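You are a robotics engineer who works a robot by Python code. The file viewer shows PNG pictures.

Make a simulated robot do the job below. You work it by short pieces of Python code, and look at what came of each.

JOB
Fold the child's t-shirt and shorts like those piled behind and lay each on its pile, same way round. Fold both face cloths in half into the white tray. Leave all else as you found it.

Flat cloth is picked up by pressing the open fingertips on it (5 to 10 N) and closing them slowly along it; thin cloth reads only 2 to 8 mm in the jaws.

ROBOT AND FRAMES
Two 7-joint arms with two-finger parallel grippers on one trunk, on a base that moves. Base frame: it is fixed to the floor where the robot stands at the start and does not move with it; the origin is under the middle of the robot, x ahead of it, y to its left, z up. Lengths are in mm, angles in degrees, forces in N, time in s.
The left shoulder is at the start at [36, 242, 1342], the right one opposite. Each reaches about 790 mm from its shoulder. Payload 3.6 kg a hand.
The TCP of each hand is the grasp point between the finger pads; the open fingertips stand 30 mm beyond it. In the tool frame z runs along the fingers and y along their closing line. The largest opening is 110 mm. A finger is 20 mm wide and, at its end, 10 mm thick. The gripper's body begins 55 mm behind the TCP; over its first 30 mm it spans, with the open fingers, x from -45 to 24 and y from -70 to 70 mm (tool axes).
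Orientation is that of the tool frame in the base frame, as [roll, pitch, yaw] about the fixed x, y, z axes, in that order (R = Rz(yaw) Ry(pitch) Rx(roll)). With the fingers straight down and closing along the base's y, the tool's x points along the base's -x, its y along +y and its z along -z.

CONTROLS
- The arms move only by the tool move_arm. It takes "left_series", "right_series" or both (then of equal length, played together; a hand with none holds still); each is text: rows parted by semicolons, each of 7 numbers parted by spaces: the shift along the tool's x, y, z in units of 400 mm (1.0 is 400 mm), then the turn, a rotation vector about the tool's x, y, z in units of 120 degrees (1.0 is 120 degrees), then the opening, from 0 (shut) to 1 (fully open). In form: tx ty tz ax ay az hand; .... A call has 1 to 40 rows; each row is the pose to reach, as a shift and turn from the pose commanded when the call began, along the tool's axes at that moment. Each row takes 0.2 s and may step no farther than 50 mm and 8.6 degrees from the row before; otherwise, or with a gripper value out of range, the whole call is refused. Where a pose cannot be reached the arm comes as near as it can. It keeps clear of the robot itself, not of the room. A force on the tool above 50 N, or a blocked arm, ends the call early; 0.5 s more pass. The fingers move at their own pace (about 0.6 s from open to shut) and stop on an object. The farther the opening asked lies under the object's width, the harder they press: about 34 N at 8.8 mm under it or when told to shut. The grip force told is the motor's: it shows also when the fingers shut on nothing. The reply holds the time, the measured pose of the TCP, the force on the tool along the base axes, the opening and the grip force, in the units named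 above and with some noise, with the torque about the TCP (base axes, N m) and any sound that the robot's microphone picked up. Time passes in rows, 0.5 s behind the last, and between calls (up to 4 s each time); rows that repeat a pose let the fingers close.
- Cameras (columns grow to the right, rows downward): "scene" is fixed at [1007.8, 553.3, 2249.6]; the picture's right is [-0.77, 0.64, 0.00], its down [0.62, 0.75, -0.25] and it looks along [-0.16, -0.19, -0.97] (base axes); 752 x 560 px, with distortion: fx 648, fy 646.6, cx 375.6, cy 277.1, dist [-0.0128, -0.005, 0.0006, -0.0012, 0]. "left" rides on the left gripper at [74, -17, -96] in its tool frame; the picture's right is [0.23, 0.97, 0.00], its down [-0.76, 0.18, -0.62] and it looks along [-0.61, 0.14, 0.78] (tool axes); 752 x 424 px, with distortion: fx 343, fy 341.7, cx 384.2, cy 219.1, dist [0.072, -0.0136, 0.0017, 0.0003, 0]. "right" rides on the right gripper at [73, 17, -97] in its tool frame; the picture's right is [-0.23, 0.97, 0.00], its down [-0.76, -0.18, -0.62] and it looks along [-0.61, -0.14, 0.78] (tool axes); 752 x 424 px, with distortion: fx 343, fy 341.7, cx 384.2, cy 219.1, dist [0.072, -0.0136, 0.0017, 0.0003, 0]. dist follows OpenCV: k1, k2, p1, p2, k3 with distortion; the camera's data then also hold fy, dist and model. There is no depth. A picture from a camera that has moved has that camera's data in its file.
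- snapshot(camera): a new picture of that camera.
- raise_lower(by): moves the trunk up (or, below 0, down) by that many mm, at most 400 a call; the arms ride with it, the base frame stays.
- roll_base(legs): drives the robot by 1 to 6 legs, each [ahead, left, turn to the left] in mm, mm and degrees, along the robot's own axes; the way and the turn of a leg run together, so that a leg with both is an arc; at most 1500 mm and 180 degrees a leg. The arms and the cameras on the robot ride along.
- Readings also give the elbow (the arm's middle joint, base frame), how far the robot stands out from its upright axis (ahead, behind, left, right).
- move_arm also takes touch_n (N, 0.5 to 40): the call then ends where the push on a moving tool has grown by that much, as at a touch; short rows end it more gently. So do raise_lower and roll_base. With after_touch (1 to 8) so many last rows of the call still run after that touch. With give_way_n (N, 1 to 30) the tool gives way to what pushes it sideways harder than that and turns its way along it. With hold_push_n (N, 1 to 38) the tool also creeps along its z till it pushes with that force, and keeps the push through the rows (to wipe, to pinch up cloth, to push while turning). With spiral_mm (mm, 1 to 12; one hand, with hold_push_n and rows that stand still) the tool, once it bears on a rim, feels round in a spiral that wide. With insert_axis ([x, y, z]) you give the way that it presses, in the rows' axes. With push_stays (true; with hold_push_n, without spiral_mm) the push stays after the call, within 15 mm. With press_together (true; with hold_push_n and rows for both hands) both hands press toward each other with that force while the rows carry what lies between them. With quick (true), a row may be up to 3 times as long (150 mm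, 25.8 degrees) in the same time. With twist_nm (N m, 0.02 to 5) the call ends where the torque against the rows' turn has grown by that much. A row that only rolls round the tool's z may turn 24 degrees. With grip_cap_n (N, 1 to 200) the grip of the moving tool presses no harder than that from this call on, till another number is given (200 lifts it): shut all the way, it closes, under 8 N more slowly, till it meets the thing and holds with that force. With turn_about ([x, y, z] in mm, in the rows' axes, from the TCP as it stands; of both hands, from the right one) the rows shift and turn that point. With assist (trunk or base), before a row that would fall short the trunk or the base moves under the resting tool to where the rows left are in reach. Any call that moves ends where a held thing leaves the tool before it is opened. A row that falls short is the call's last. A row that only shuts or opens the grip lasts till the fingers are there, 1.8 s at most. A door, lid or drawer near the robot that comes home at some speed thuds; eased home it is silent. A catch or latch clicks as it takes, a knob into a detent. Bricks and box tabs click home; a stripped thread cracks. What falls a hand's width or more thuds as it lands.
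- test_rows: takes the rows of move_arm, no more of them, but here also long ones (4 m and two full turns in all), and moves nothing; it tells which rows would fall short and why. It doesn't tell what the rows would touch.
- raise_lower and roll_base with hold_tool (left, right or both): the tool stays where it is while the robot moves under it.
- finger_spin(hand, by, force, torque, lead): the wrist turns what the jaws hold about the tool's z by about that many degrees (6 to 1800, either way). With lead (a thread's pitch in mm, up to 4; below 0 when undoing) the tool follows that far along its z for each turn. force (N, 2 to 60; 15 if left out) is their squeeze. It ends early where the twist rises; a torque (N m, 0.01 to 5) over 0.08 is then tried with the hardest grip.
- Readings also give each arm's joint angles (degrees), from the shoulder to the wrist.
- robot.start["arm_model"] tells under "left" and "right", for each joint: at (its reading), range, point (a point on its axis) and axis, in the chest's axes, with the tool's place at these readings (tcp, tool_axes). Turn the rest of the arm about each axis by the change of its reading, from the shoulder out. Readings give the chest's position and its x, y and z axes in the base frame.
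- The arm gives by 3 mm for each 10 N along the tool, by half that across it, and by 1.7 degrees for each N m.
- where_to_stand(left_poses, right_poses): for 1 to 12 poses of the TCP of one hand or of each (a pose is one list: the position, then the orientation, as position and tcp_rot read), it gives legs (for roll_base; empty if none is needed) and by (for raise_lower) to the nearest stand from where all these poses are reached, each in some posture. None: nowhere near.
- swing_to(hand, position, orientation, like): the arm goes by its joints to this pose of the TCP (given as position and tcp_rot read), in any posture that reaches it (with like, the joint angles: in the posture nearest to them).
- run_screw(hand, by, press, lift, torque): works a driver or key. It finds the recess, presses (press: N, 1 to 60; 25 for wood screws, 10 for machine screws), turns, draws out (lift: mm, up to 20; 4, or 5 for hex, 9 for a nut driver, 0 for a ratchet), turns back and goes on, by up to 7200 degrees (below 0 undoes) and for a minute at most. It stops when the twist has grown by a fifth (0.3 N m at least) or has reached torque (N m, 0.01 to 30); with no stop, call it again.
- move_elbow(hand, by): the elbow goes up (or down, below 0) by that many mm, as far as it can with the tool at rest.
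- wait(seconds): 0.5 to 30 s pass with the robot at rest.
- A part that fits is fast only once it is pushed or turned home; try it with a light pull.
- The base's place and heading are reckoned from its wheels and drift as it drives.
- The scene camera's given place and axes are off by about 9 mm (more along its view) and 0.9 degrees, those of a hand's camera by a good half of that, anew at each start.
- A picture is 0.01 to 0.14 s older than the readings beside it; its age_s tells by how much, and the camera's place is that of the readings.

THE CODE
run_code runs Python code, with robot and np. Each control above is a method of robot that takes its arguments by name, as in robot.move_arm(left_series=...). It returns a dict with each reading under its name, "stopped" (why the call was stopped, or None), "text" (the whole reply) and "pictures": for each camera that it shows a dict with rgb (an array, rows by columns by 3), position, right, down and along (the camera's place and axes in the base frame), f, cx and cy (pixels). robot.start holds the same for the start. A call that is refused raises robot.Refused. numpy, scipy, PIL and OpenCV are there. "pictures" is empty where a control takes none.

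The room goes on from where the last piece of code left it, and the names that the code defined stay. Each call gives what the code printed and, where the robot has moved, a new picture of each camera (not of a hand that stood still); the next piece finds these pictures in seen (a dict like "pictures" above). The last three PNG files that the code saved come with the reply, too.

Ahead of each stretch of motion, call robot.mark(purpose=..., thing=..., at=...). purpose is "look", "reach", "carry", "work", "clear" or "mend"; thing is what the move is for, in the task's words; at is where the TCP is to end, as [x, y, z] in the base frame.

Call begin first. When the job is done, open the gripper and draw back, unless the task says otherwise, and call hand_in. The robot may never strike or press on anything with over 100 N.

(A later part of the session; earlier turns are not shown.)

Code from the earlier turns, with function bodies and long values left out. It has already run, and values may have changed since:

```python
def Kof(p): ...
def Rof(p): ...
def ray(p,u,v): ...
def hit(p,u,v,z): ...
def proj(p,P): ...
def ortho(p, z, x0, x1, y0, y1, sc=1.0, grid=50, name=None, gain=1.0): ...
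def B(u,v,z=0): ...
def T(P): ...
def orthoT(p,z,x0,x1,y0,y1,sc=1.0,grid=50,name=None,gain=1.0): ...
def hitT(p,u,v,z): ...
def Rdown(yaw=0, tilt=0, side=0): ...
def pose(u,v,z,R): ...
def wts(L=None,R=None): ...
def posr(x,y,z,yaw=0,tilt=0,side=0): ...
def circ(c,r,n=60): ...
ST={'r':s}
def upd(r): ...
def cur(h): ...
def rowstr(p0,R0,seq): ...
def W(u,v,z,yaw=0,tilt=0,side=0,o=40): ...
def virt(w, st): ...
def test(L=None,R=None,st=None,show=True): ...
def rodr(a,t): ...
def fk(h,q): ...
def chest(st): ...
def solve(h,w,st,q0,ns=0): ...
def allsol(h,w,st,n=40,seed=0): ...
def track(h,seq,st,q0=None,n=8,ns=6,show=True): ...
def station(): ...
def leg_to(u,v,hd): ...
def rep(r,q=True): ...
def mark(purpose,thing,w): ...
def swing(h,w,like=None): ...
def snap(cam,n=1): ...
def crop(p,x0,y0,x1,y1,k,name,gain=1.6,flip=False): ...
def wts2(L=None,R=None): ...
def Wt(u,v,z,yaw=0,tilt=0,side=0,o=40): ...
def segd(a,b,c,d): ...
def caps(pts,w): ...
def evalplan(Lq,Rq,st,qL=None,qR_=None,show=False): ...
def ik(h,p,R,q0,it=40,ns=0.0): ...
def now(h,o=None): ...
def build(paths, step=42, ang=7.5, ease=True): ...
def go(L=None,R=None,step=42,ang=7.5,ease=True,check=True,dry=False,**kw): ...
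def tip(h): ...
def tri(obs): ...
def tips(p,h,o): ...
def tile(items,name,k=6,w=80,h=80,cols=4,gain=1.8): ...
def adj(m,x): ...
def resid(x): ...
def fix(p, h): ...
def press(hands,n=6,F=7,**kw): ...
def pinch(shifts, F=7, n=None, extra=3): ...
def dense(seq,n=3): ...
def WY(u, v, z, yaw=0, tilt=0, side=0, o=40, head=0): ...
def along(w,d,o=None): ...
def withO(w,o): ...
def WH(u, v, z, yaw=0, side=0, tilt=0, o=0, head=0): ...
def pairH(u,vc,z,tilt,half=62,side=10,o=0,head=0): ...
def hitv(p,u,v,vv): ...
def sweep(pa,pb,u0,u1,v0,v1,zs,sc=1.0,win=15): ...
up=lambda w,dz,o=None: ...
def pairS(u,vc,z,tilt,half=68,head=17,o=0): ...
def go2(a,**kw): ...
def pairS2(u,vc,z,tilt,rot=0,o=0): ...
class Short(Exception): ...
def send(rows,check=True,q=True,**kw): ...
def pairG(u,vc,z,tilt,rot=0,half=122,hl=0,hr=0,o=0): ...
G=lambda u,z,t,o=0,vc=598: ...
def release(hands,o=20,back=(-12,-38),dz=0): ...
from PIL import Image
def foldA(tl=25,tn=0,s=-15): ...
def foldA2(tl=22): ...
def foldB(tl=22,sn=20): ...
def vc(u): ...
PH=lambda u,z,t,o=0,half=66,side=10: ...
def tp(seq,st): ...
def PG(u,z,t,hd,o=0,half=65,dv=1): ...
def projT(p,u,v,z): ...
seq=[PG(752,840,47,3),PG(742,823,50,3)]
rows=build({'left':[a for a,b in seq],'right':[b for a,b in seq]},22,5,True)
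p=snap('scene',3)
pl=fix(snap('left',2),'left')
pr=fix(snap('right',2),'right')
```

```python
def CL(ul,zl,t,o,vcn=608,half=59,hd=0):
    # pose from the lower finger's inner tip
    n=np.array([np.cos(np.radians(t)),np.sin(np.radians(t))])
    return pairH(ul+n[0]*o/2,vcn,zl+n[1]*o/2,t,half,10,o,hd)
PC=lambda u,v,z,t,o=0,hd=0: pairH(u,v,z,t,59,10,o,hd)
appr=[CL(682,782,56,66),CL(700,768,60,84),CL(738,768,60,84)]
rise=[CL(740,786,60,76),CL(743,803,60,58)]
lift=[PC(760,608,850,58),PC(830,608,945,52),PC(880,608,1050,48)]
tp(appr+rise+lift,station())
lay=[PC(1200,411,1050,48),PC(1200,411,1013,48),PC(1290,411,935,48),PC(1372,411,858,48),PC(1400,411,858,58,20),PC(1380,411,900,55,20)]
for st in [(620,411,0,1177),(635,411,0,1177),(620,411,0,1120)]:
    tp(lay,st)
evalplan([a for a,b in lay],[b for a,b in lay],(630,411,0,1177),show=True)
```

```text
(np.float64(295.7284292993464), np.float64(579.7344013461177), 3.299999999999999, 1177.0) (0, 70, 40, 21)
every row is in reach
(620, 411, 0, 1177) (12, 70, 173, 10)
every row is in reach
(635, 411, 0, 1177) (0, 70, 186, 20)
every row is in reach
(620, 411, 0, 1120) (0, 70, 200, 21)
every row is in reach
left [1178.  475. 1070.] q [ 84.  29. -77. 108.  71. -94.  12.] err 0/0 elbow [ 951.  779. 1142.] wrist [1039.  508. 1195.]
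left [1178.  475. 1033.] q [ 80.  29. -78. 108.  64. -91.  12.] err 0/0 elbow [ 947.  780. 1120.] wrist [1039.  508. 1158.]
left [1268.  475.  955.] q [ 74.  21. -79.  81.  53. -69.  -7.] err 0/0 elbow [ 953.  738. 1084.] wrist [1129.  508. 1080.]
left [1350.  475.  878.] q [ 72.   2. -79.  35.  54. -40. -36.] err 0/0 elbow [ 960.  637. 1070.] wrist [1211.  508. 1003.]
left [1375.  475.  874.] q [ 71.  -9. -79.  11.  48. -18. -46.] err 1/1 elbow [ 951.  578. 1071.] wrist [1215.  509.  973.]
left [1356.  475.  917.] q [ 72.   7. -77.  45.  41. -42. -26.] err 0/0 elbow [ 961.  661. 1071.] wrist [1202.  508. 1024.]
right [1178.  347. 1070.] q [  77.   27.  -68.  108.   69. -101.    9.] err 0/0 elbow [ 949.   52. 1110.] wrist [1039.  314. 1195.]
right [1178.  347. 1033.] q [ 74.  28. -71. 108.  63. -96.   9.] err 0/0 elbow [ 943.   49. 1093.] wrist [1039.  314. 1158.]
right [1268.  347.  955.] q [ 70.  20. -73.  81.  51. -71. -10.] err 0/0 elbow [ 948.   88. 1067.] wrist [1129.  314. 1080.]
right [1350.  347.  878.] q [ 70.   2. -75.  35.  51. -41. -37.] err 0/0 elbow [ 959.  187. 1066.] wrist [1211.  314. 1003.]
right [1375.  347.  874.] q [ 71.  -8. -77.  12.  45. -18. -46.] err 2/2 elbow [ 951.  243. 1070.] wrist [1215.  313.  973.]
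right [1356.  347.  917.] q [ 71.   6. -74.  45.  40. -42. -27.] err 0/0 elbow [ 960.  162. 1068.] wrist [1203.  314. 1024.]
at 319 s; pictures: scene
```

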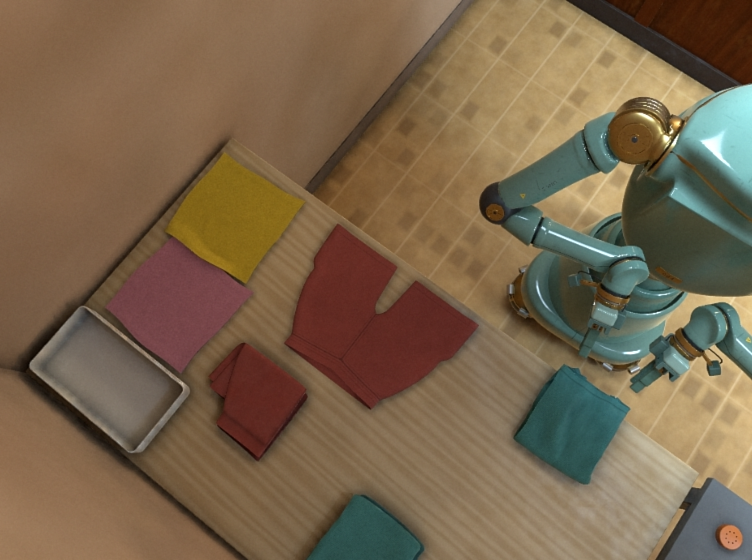

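```python
mark('reach','t-shirt',CL(743,803,60,6)[0])
seq=appr+[CL(740,784,60,78)]
r=go([a for a,b in seq],[b for a,b in seq],step=22,ang=5)
p=snap('scene',3); pl=fix(snap('left',2),'left'); pr=fix(snap('right',2),'right')
Image.fromarray(np.clip(np.vstack([pl['rgb'],pr['rgb']])*1.4,0,255).astype(np.uint8)).resize((1128,1272)).save('hc.png')
```

```text
rows 6
stopped: None | t 321.0 | station [ 295.8  579.7    3.3 1177.4]
  left [734.5 672.  833.1] zax [ 0.85 -0.17 -0.49] F [-0.1, 0.1, -0.7] open 77.9 grip 0.2 q [  63.   32. -106.  120.   11.  -94.   41.] elbow [ 573.  982. 1006.]
  right [733.8 544.  832.8] zax [ 0.85  0.18 -0.49] F [0.1, -0.1, 0.1] open 77.9 grip 0.0 q [  52.   30.  -95.  120.   10. -101.   37.] elbow [583. 224. 963.]
  >> left joints allow a turn about the tool's z of [260.0, -230.0]
  >> right joints allow a turn about the tool's z of [210.0, -270.0]
at 321 s; pictures: scene, right, left, hc.png
```

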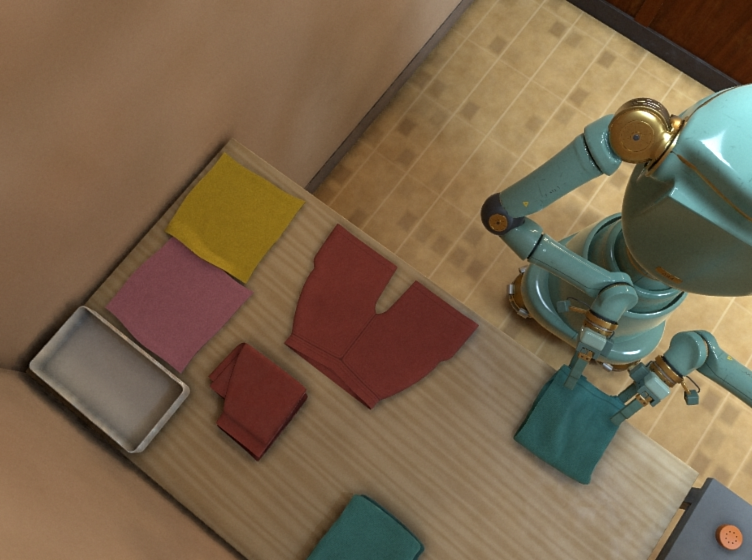

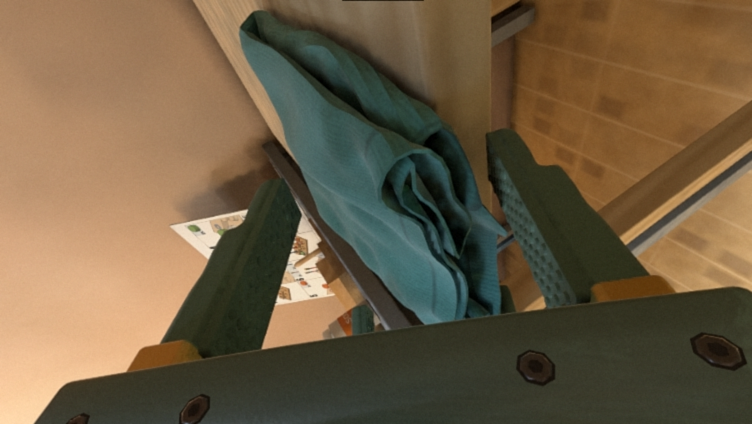

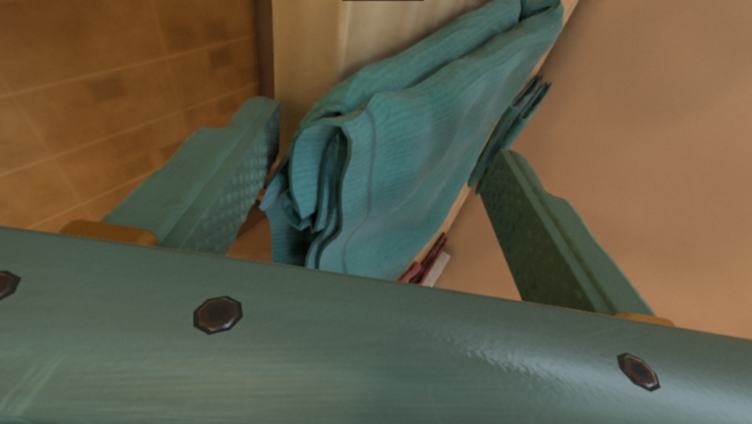

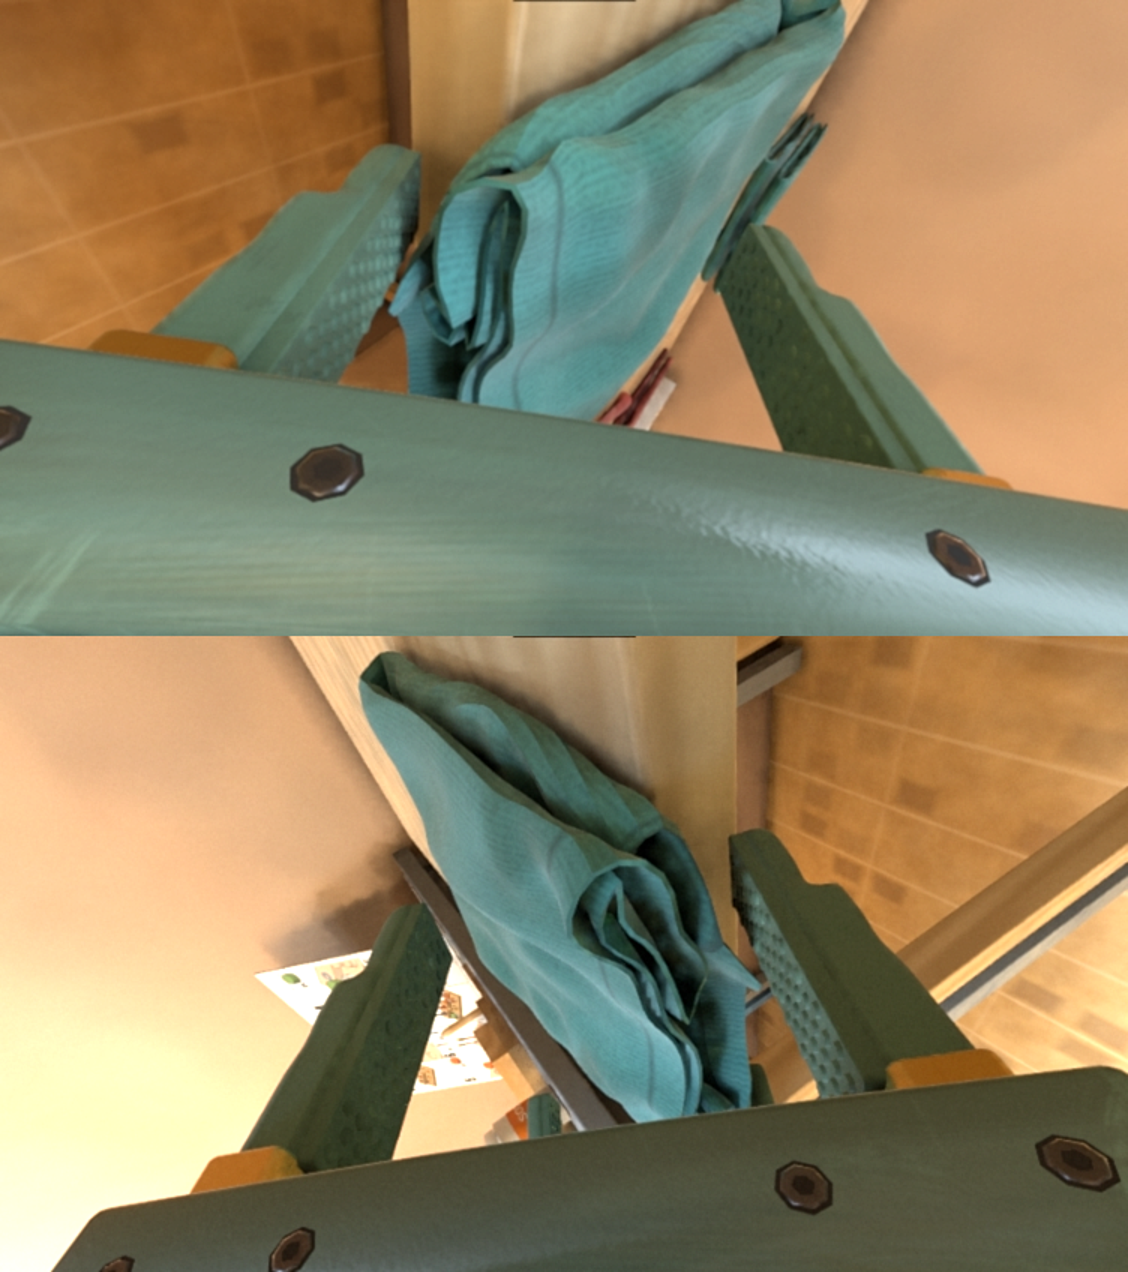

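```python
seq=[CL(741,795,60,70),CL(744,804,60,58),CL(748,809,60,46),CL(750,810,60,33),CL(750,810,60,20),CL(750,810,60,9)]
a,b=seq[-1]; seq+= [(withO(a,0),withO(b,0))]*2
r=send({'left':[a for a,b in seq],'right':[b for a,b in seq]})
p=snap('scene',3); pl=fix(snap('left',2),'left'); pr=fix(snap('right',2),'right')
orthoT(p,812,620,1020,400,850,2.5,50,'os.png',1.6)
Image.fromarray(np.clip(np.vstack([pl['rgb'],pr['rgb']])*1.4,0,255).astype(np.uint8)).resize((1128,1272)).save('hc.png')
```

```text
stopped: None | t 327.9 | station [ 295.8  579.7    3.3 1176.9]
  left [726.2 672.7 828. ] zax [ 0.85 -0.18 -0.49] F [0.4, 0.4, 0.3] open 7.4 grip 9.1 q [  62.   33. -107.  121.    9.  -93.   41.] elbow [ 567.  986. 1002.]
  right [727.5 543.9 828.6] zax [ 0.85  0.17 -0.49] F [0.3, 0.0, 0.5] open 7.0 grip 8.8 q [  51.   30.  -96.  120.   10. -102.   38.] elbow [582. 224. 961.]
  >> left joints allow a turn about the tool's z of [260.0, -230.0]
  >> right joints allow a turn about the tool's z of [210.0, -270.0]
at 328 s; pictures: scene, right, left, os.png, hc.png
```

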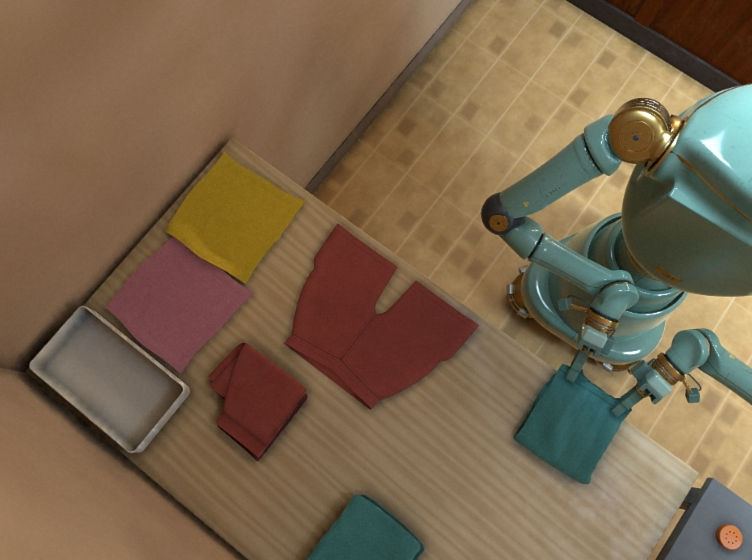

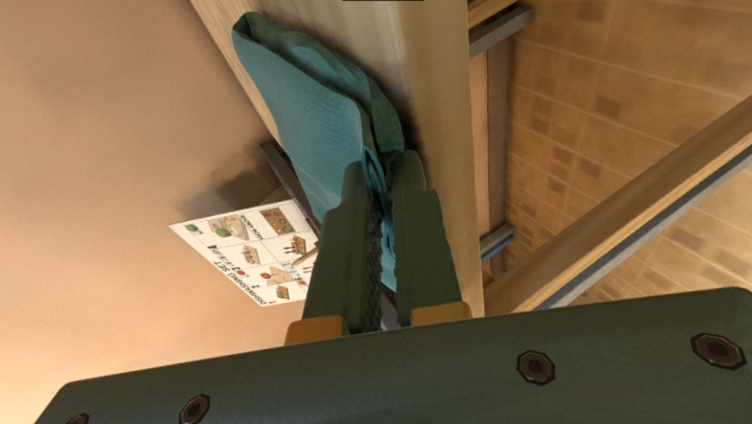

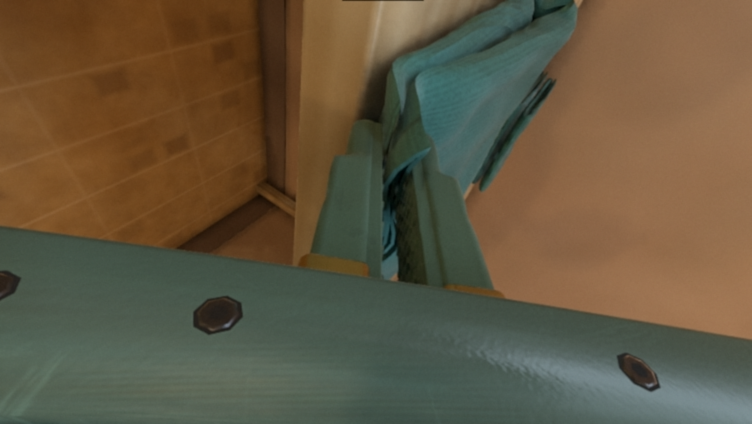

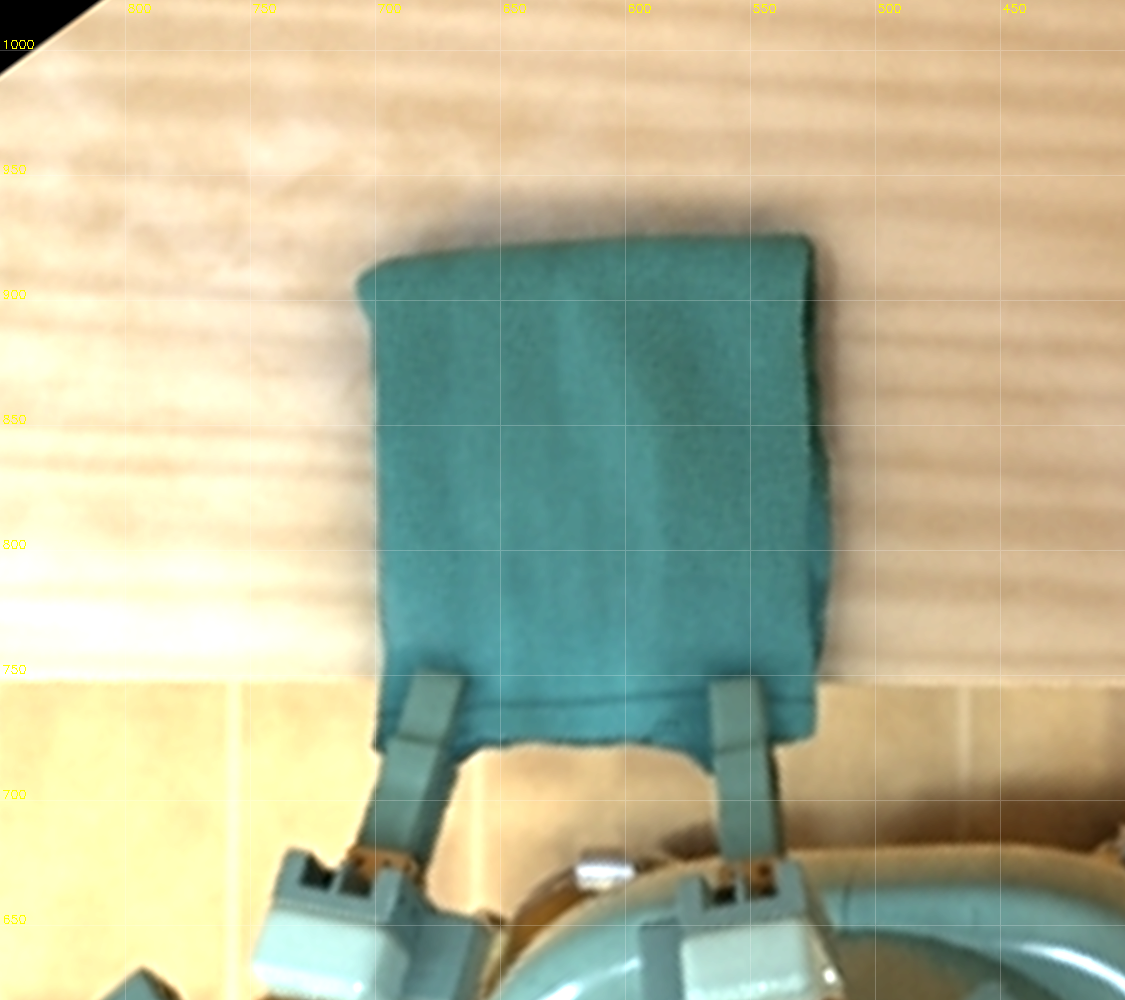

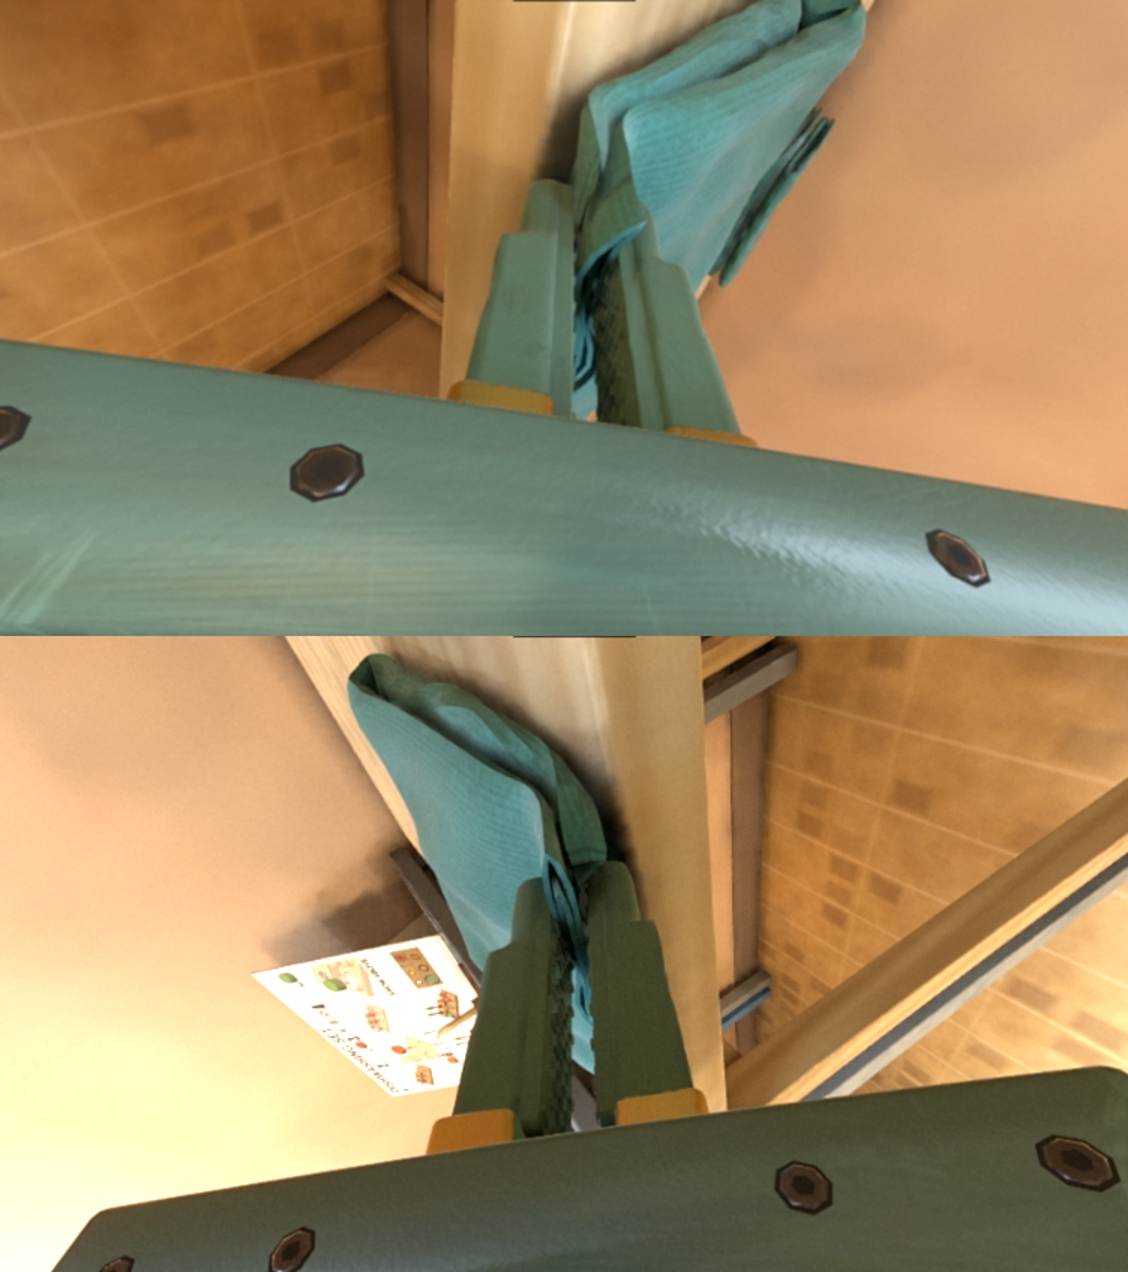

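```python
SP=(632,411,0,1177)
tL,tR=PC(1196,411,1058,44)
mark('carry','t-shirt',PC(1372,411,862,44)[0])
seq=[PC(760,608,858,58),PC(800,609,935,52,hd=1),PC(845,611,1005,47,hd=2.5),(virt(tL,SP),virt(tR,SP))]
r=go([a for a,b in seq],[b for a,b in seq],step=28,ang=5)
p=snap('scene',3); pl=fix(snap('left',2),'left'); pr=fix(snap('right',2),'right')
crop(p,450,300,700,520,4,'os.png',1.5)
Image.fromarray(np.clip(np.vstack([pl['rgb'],pr['rgb']])*1.4,0,255).astype(np.uint8)).resize((1128,1272)).save('hc.png')
```

```text
rows 10
stopped: None | t 330.4 | station [ 295.8  579.7    3.3 1176.8]
  left [ 834.8  674.4 1079.4] zax [ 0.7  -0.13 -0.71] F [-0.1, 0.5, -0.8] open 7.3 grip 8.8 q [  96.   31.  -79.  116.   81. -102.   21.] elbow [ 634.  976. 1164.]
  right [ 841.3  547.9 1078.8] zax [ 0.67  0.21 -0.71] F [-0.1, -0.4, 0.0] open 6.9 grip 8.6 q [  82.   26.  -63.  116.   80. -115.   18.] elbow [ 673.  244. 1101.]
  >> left joints allow a turn about the tool's z of [190.0, -150.0]
  >> right joints allow a turn about the tool's z of [190.0, -190.0]
at 333 s; pictures: scene, right, left, os.png, hc.png
```

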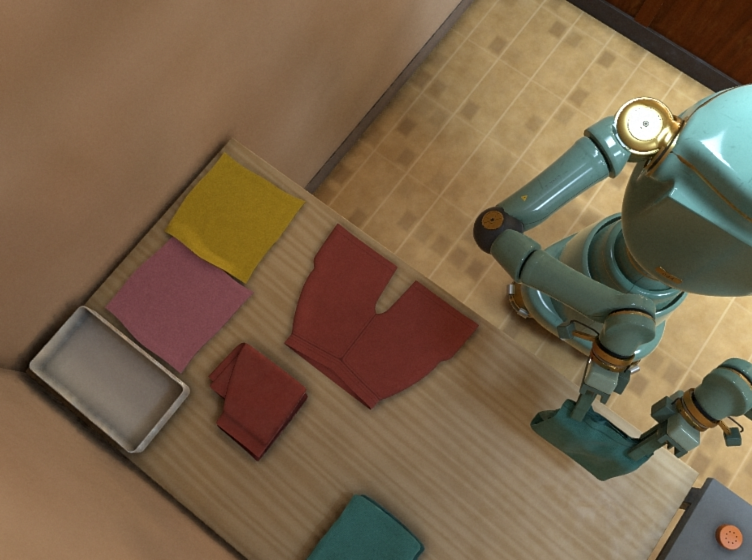

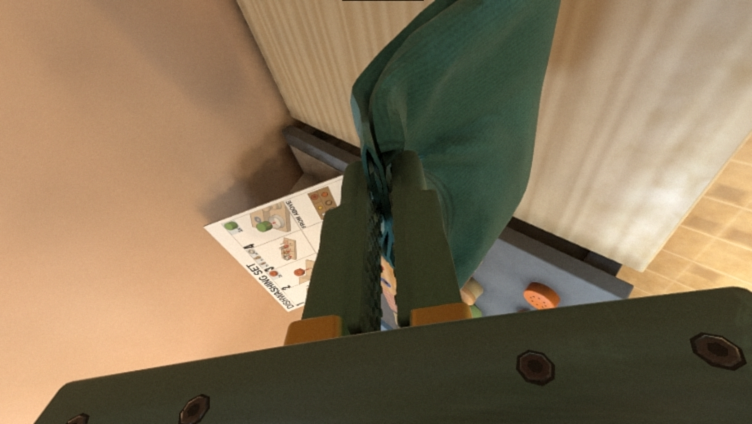

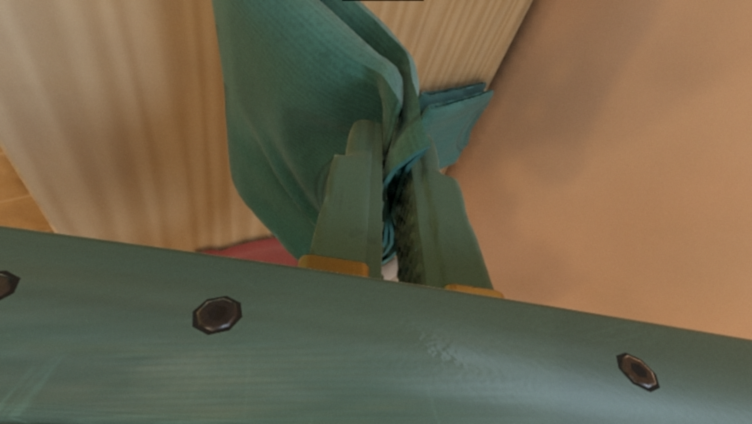

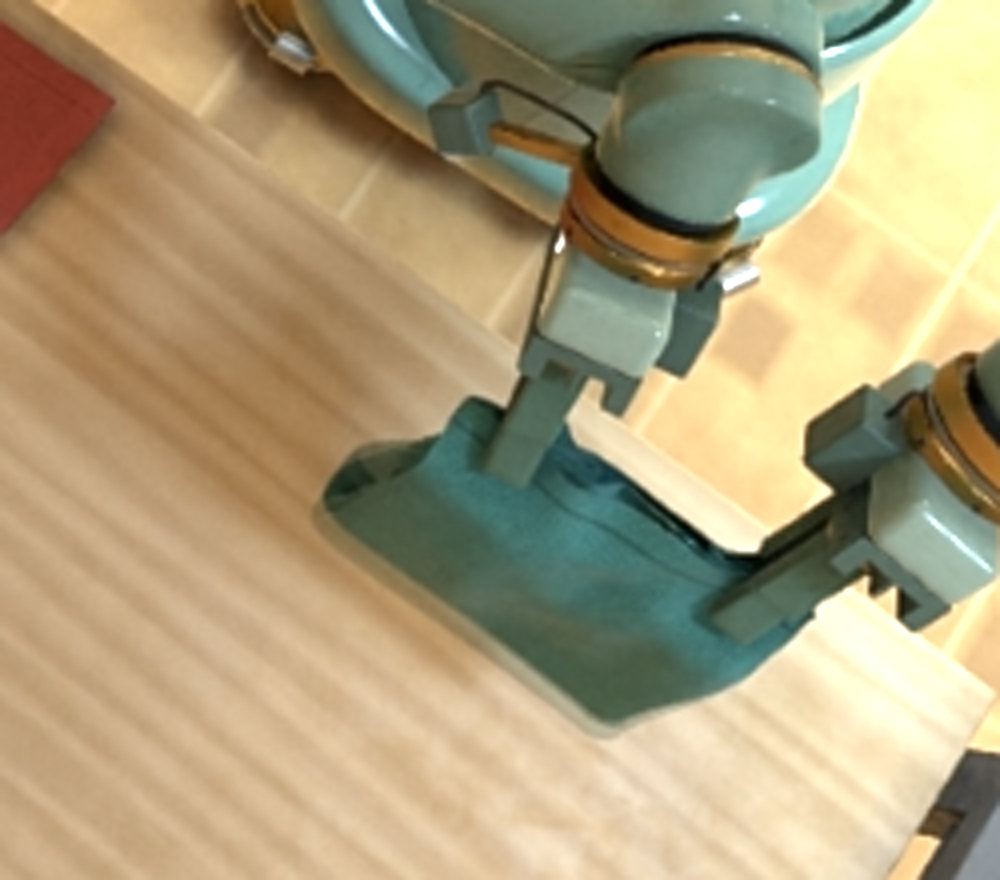

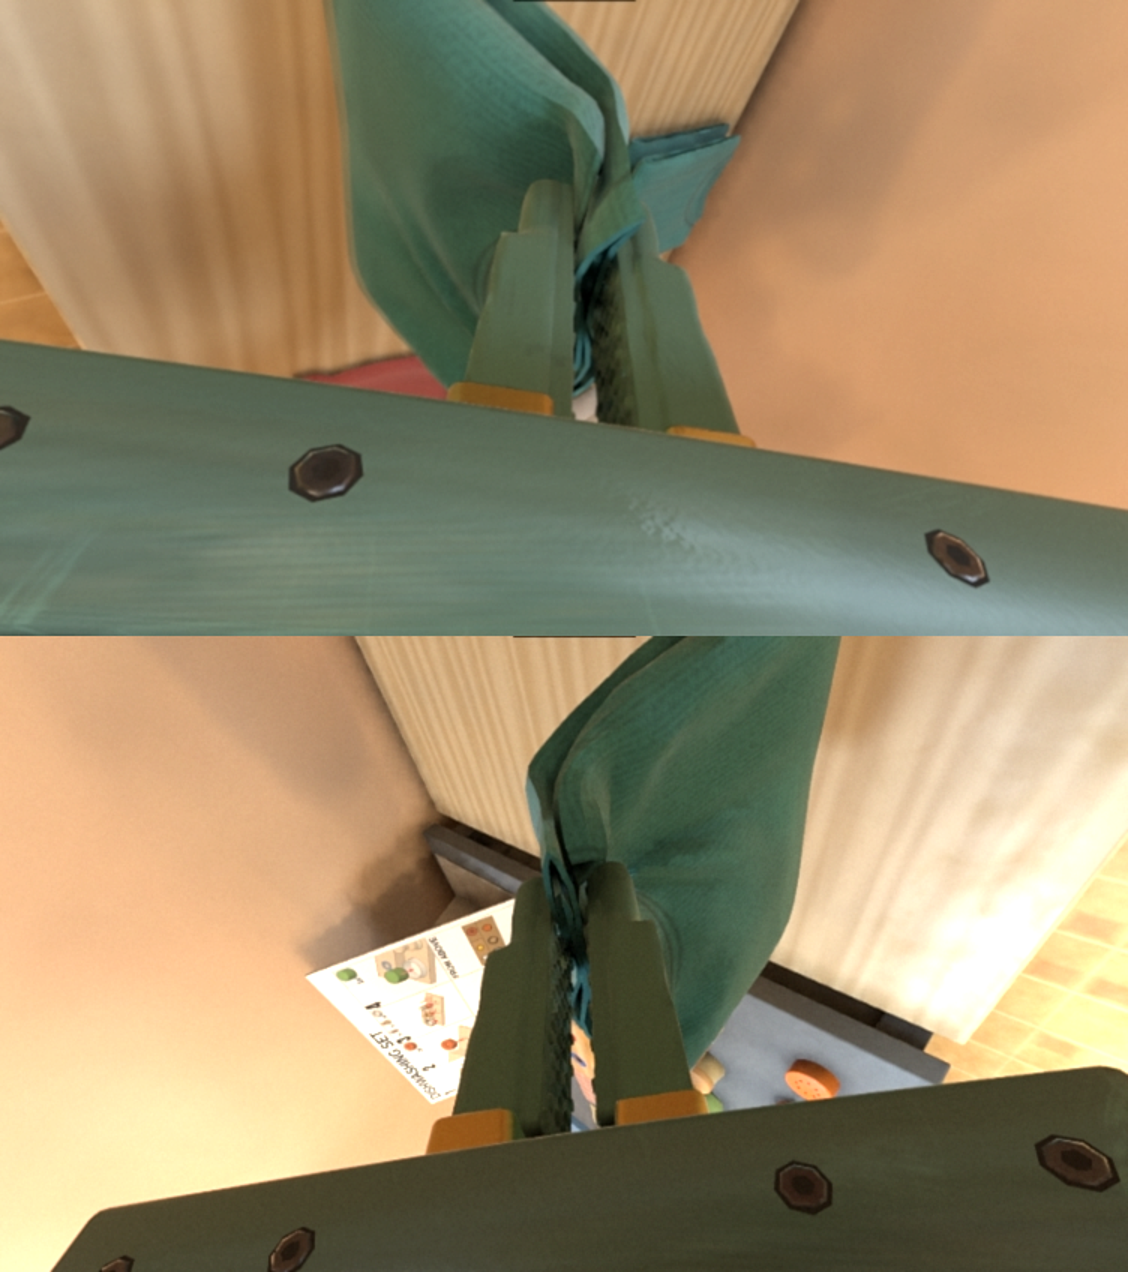

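```python
for u,t in ((1372,44),(1385,44),(1400,44),(1420,44)):
    a,b=PC(u,411,862,t); wts2([a],[b])
lay=[PC(1196,411,1058,44),PC(1200,411,1013,44),PC(1290,411,935,44),PC(1372,411,862,44),PC(1390,411,866,48,20)]
for st in [(612,411,0,1177),(622,411,0,1177),(632,411,0,1177)]: tp(lay,st)
print(ST['r']['text'])
```

```text
[[375.0, -150.0, 0.0]] 0.0 -> u,v [679. 452.] hd 3.3
[[375.0, -150.0, 0.0]] 0.0 -> u,v [679. 452.] hd 3.3
[[375.0, -150.0, 0.0]] 0.0 -> u,v [679. 452.] hd 3.3
None
(612, 411, 0, 1177) (27, 70, 183, 13)
every row is in reach
(622, 411, 0, 1177) (19, 70, 163, 3)
every row is in reach
(632, 411, 0, 1177) (0, 70, 181, 13)
every row is in reach
clock: 330.4
left_position: [648.3, 855.2, 1079.4]
left_tcp_rot: [135.4, 7.0, 100.3]
left_force: [-0.1, 0.5, -0.8]
left_moment: [-0.04, -0.08, -0.04]
left_opening: 7.3
left_finger_force: 8.8
left_joint angles: [95.8, 30.6, -78.7, 115.9, 80.8, -101.5, 21.3]
left_elbow: [381.2, 1100.0, 1164.1]
right_position: [685.0, 734.0, 1078.8]
right_tcp_rot: [-135.6, 6.8, -65.7]
right_force: [-0.1, -0.4, 0.0]
right_moment: [0.04, 0.02, 0.01]
right_opening: 6.9
right_finger_force: 8.6
right_joint angles: [81.8, 26.3, -62.8, 115.9, 80.4, -115.2, 17.7]
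right_elbow: [594.8, 399.0, 1100.9]
left joints allow a turn about the tool's z of: [190.0, -150.0]
right joints allow a turn about the tool's z of: [190.0, -190.0]
trunk travel left (down, up): [-290.0, 473.0]
robot x, y, heading: [147.9, 633.8, 17.2]
stands out: [580.0, 310.0, 440.0, 420.0]
chest position: [202.4, 652.4, 1176.8]
chest axes: [[0.9443, 0.2891, -0.1572], [-0.2927, 0.9562, 0.0], [0.1503, 0.046, 0.9876]]
at 333 s; pictures: scene
```

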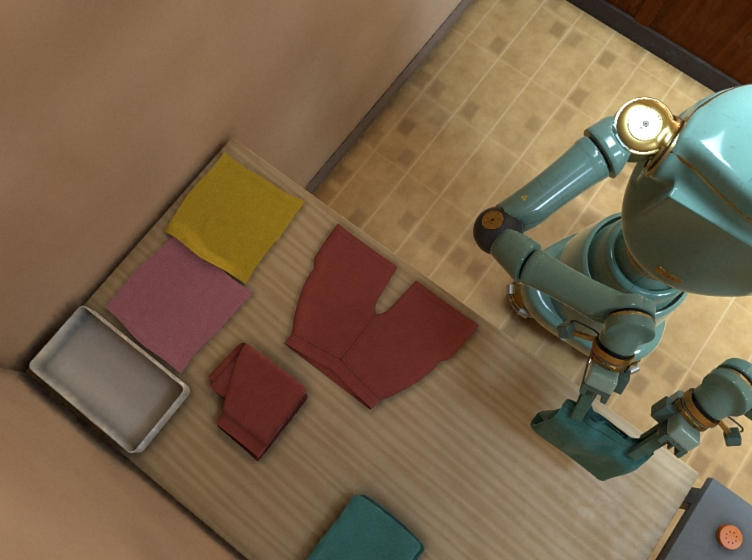

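```python
r=rep(robot.roll_base(legs=[leg_to(616,411,0)]))
print(tip('left'),tip('right'))
p=snap('scene',1); pl=fix(snap('left',1),'left'); pr=fix(snap('right',1),'right')
orthoT(p,835,1050,1450,250,600,2.5,50,'os.png',1.6)
orthoT(pl,835,1100,1480,250,600,2.2,50,'ol.png',1.6); orthoT(pr,835,1100,1480,250,600,2.2,50,'or.png',1.6)
Image.fromarray(np.hstack([np.array(Image.open('ol.png')),np.array(Image.open('or.png'))])).save('olr.png')
orthoT(p,835,1050,1450,250,600,2.5,50,'os.png',1.6)
Image.fromarray(np.clip(np.vstack([pl['rgb'],pr['rgb']])*1.4,0,255).astype(np.uint8)).resize((1128,1272)).save('hc.png')
```

```text
stopped: None | t 337.6 | station [6.1280e+02 4.1500e+02 4.0000e-01 1.1766e+03]
  left [1153.4  480.2 1079. ] zax [ 0.69 -0.17 -0.71] F [0.2, 0.1, -0.5] open 7.3 grip 9.0 q [  96.   30.  -79.  116.   81. -102.   22.] elbow [ 969.  792. 1164.]
  right [1154.2  353.5 1078.8] zax [ 0.68  0.18 -0.71] F [-0.3, -0.2, -0.3] open 6.9 grip 8.5 q [  82.   26.  -63.  116.   80. -115.   18.] elbow [ 971.   60. 1101.]
[1174.0625356   475.20439609 1057.79843865] [1174.73108618  358.73285334 1057.55300716]
at 338 s; pictures: scene, right, left, olr.png, os.png, hc.png
```

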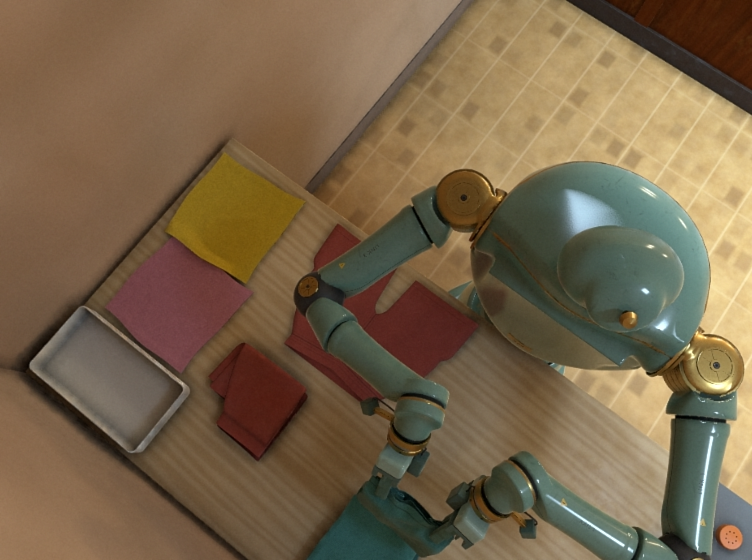

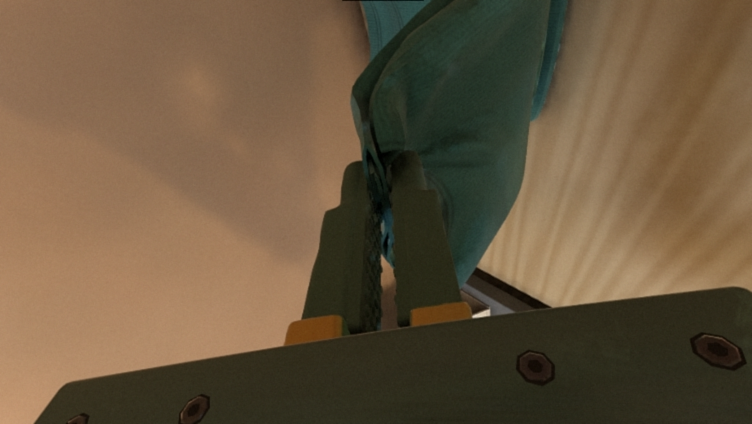

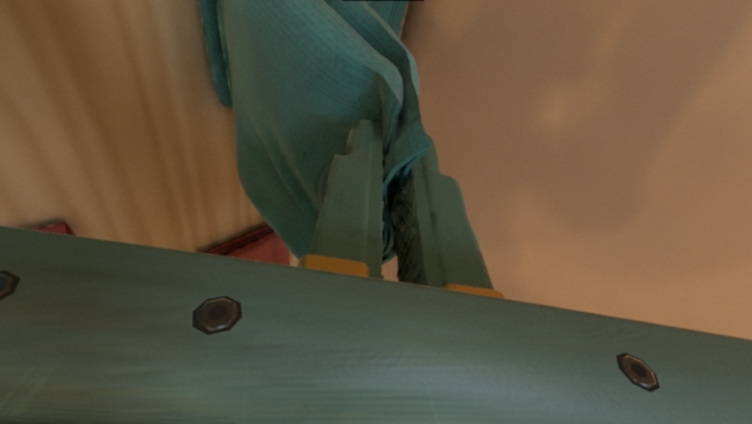

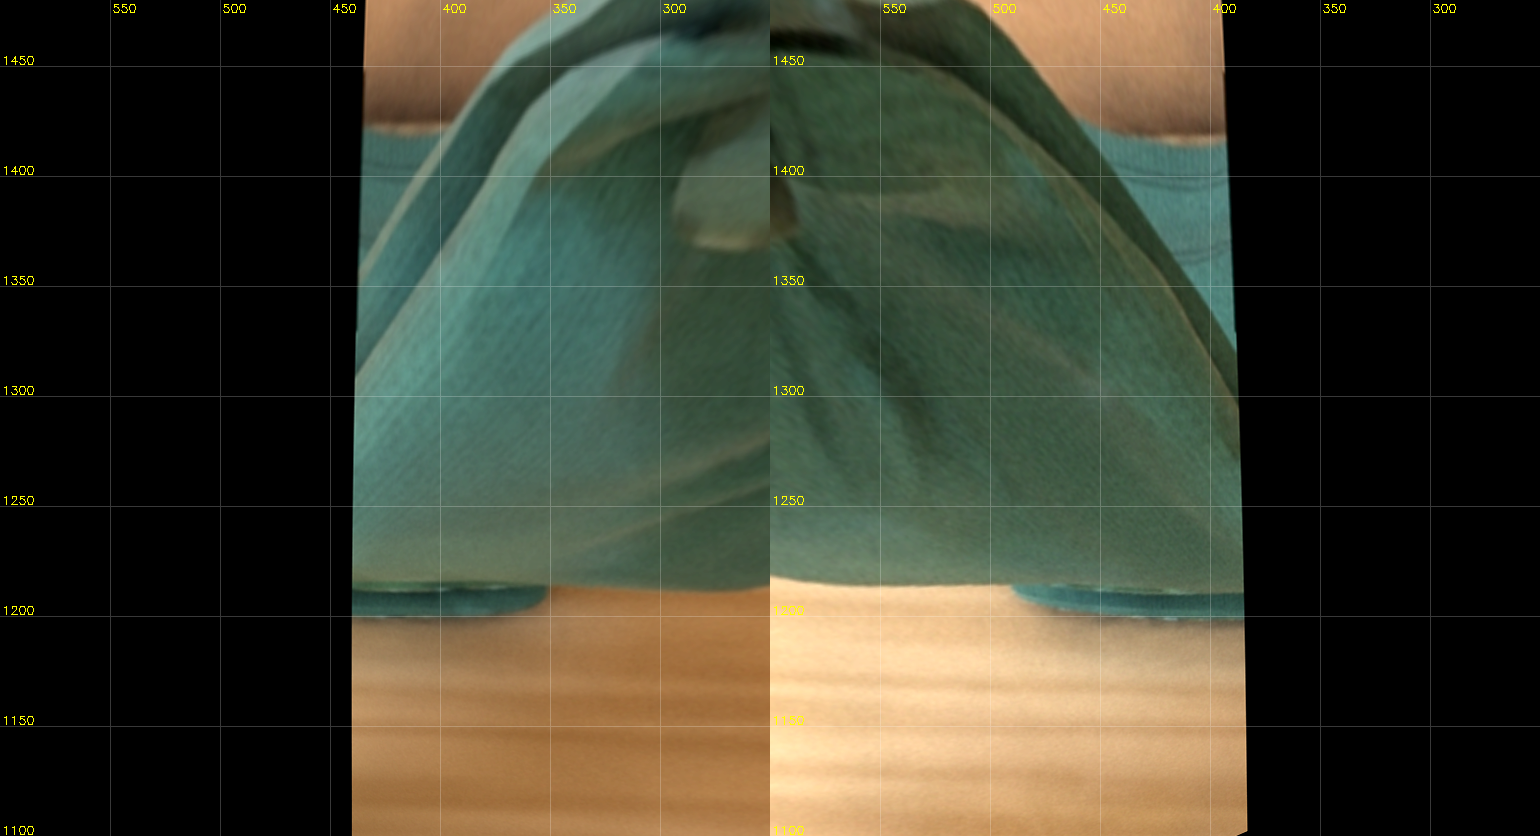

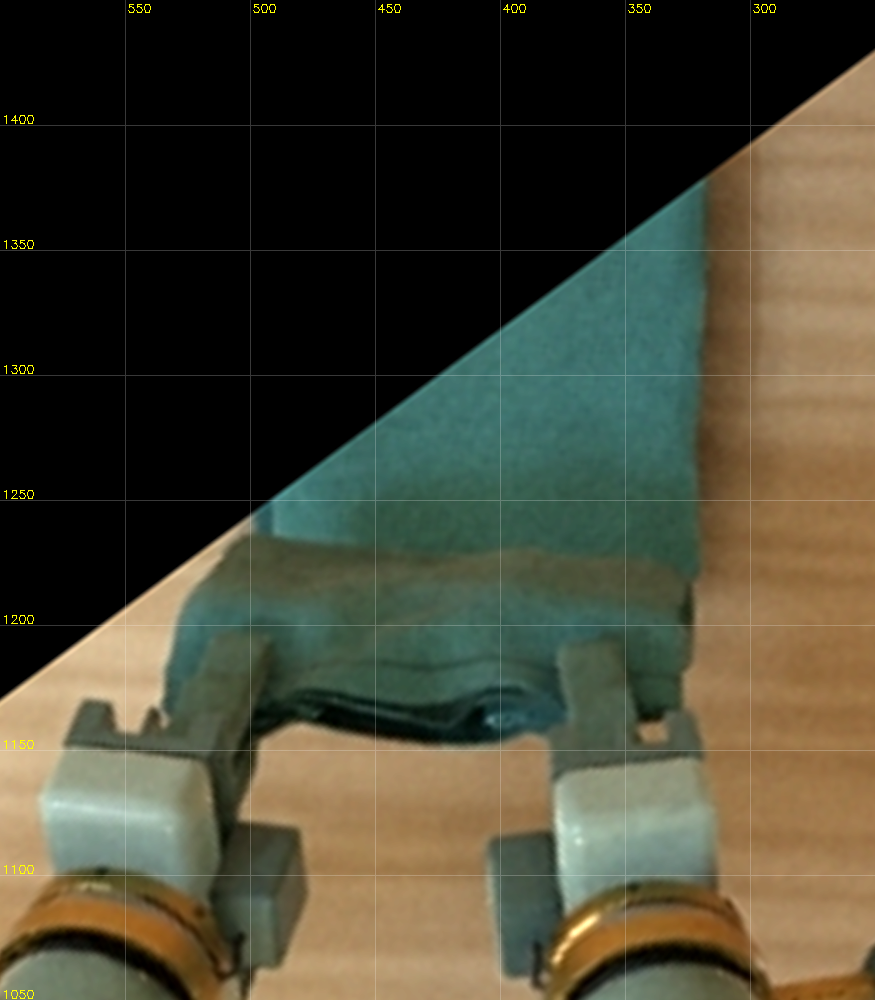

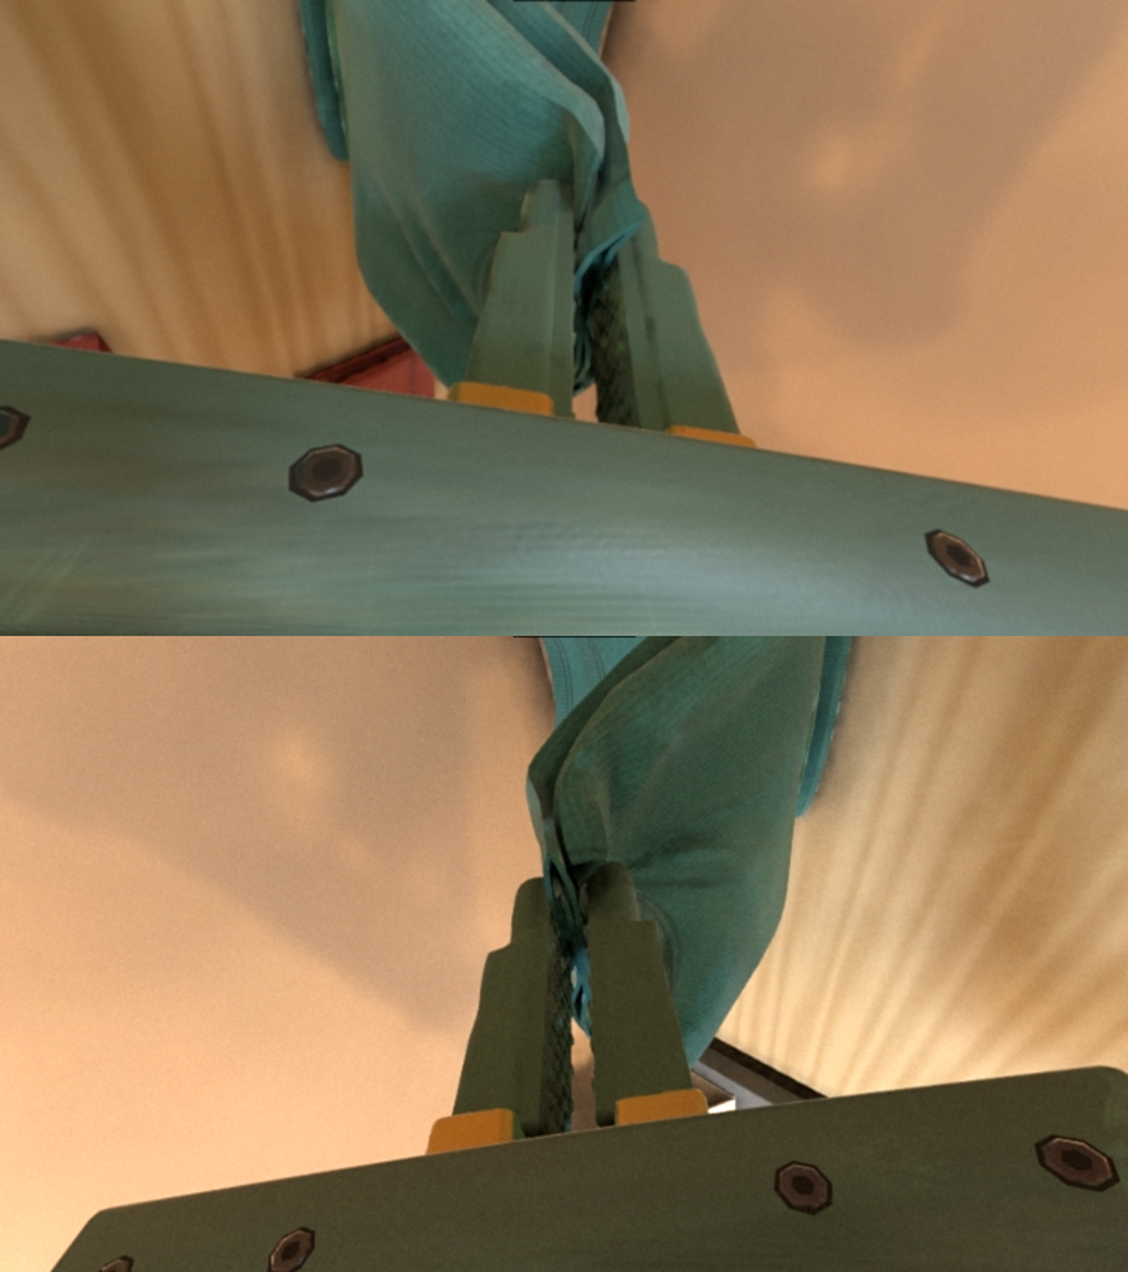

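```python
seq=[PC(1170,415,1020,44),PC(1188,415,1000,44),PC(1232,414,978,43),PC(1275,413,946,42,hd=-0.5)]
r=go([a for a,b in seq],[b for a,b in seq],step=18,ang=5)
p=snap('scene',2); pl=fix(snap('left',2),'left'); pr=fix(snap('right',2),'right')
orthoT(pl,842,1150,1480,280,560,2.6,20,'ol.png',1.6); orthoT(pr,842,1150,1480,280,560,2.6,20,'or.png',1.6)
Image.fromarray(np.hstack([np.array(Image.open('ol.png')),np.array(Image.open('or.png'))])).save('olr.png')
orthoT(p,842,1100,1450,250,600,2.5,50,'os.png',1.6)
Image.fromarray(np.clip(np.vstack([pl['rgb'],pr['rgb']])*1.4,0,255).astype(np.uint8)).resize((1128,1272)).save('hc.png')
```

```text
rows 10
stopped: None | t 340.2 | station [6.1280e+02 4.1510e+02 4.0000e-01 1.1766e+03]
  left [1255.1  477.8  968. ] zax [ 0.66 -0.18 -0.73] F [-0.3, -0.1, -0.2] open 7.3 grip 8.8 q [ 84.  24. -81.  88.  64. -77.  -2.] elbow [ 974.  756. 1101.]
  right [1254.2  348.6  967.6] zax [ 0.66  0.17 -0.73] F [-0.5, -0.1, -0.1] open 6.9 grip 8.4 q [ 73.  22. -65.  90.  60. -86.  -7.] elbow [ 963.   84. 1054.]
  >> left joints allow a turn about the tool's z of [200.0, -220.0]
  >> right joints allow a turn about the tool's z of [220.0, -180.0]
at 340 s; pictures: scene, right, left, olr.png, os.png, hc.png
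```

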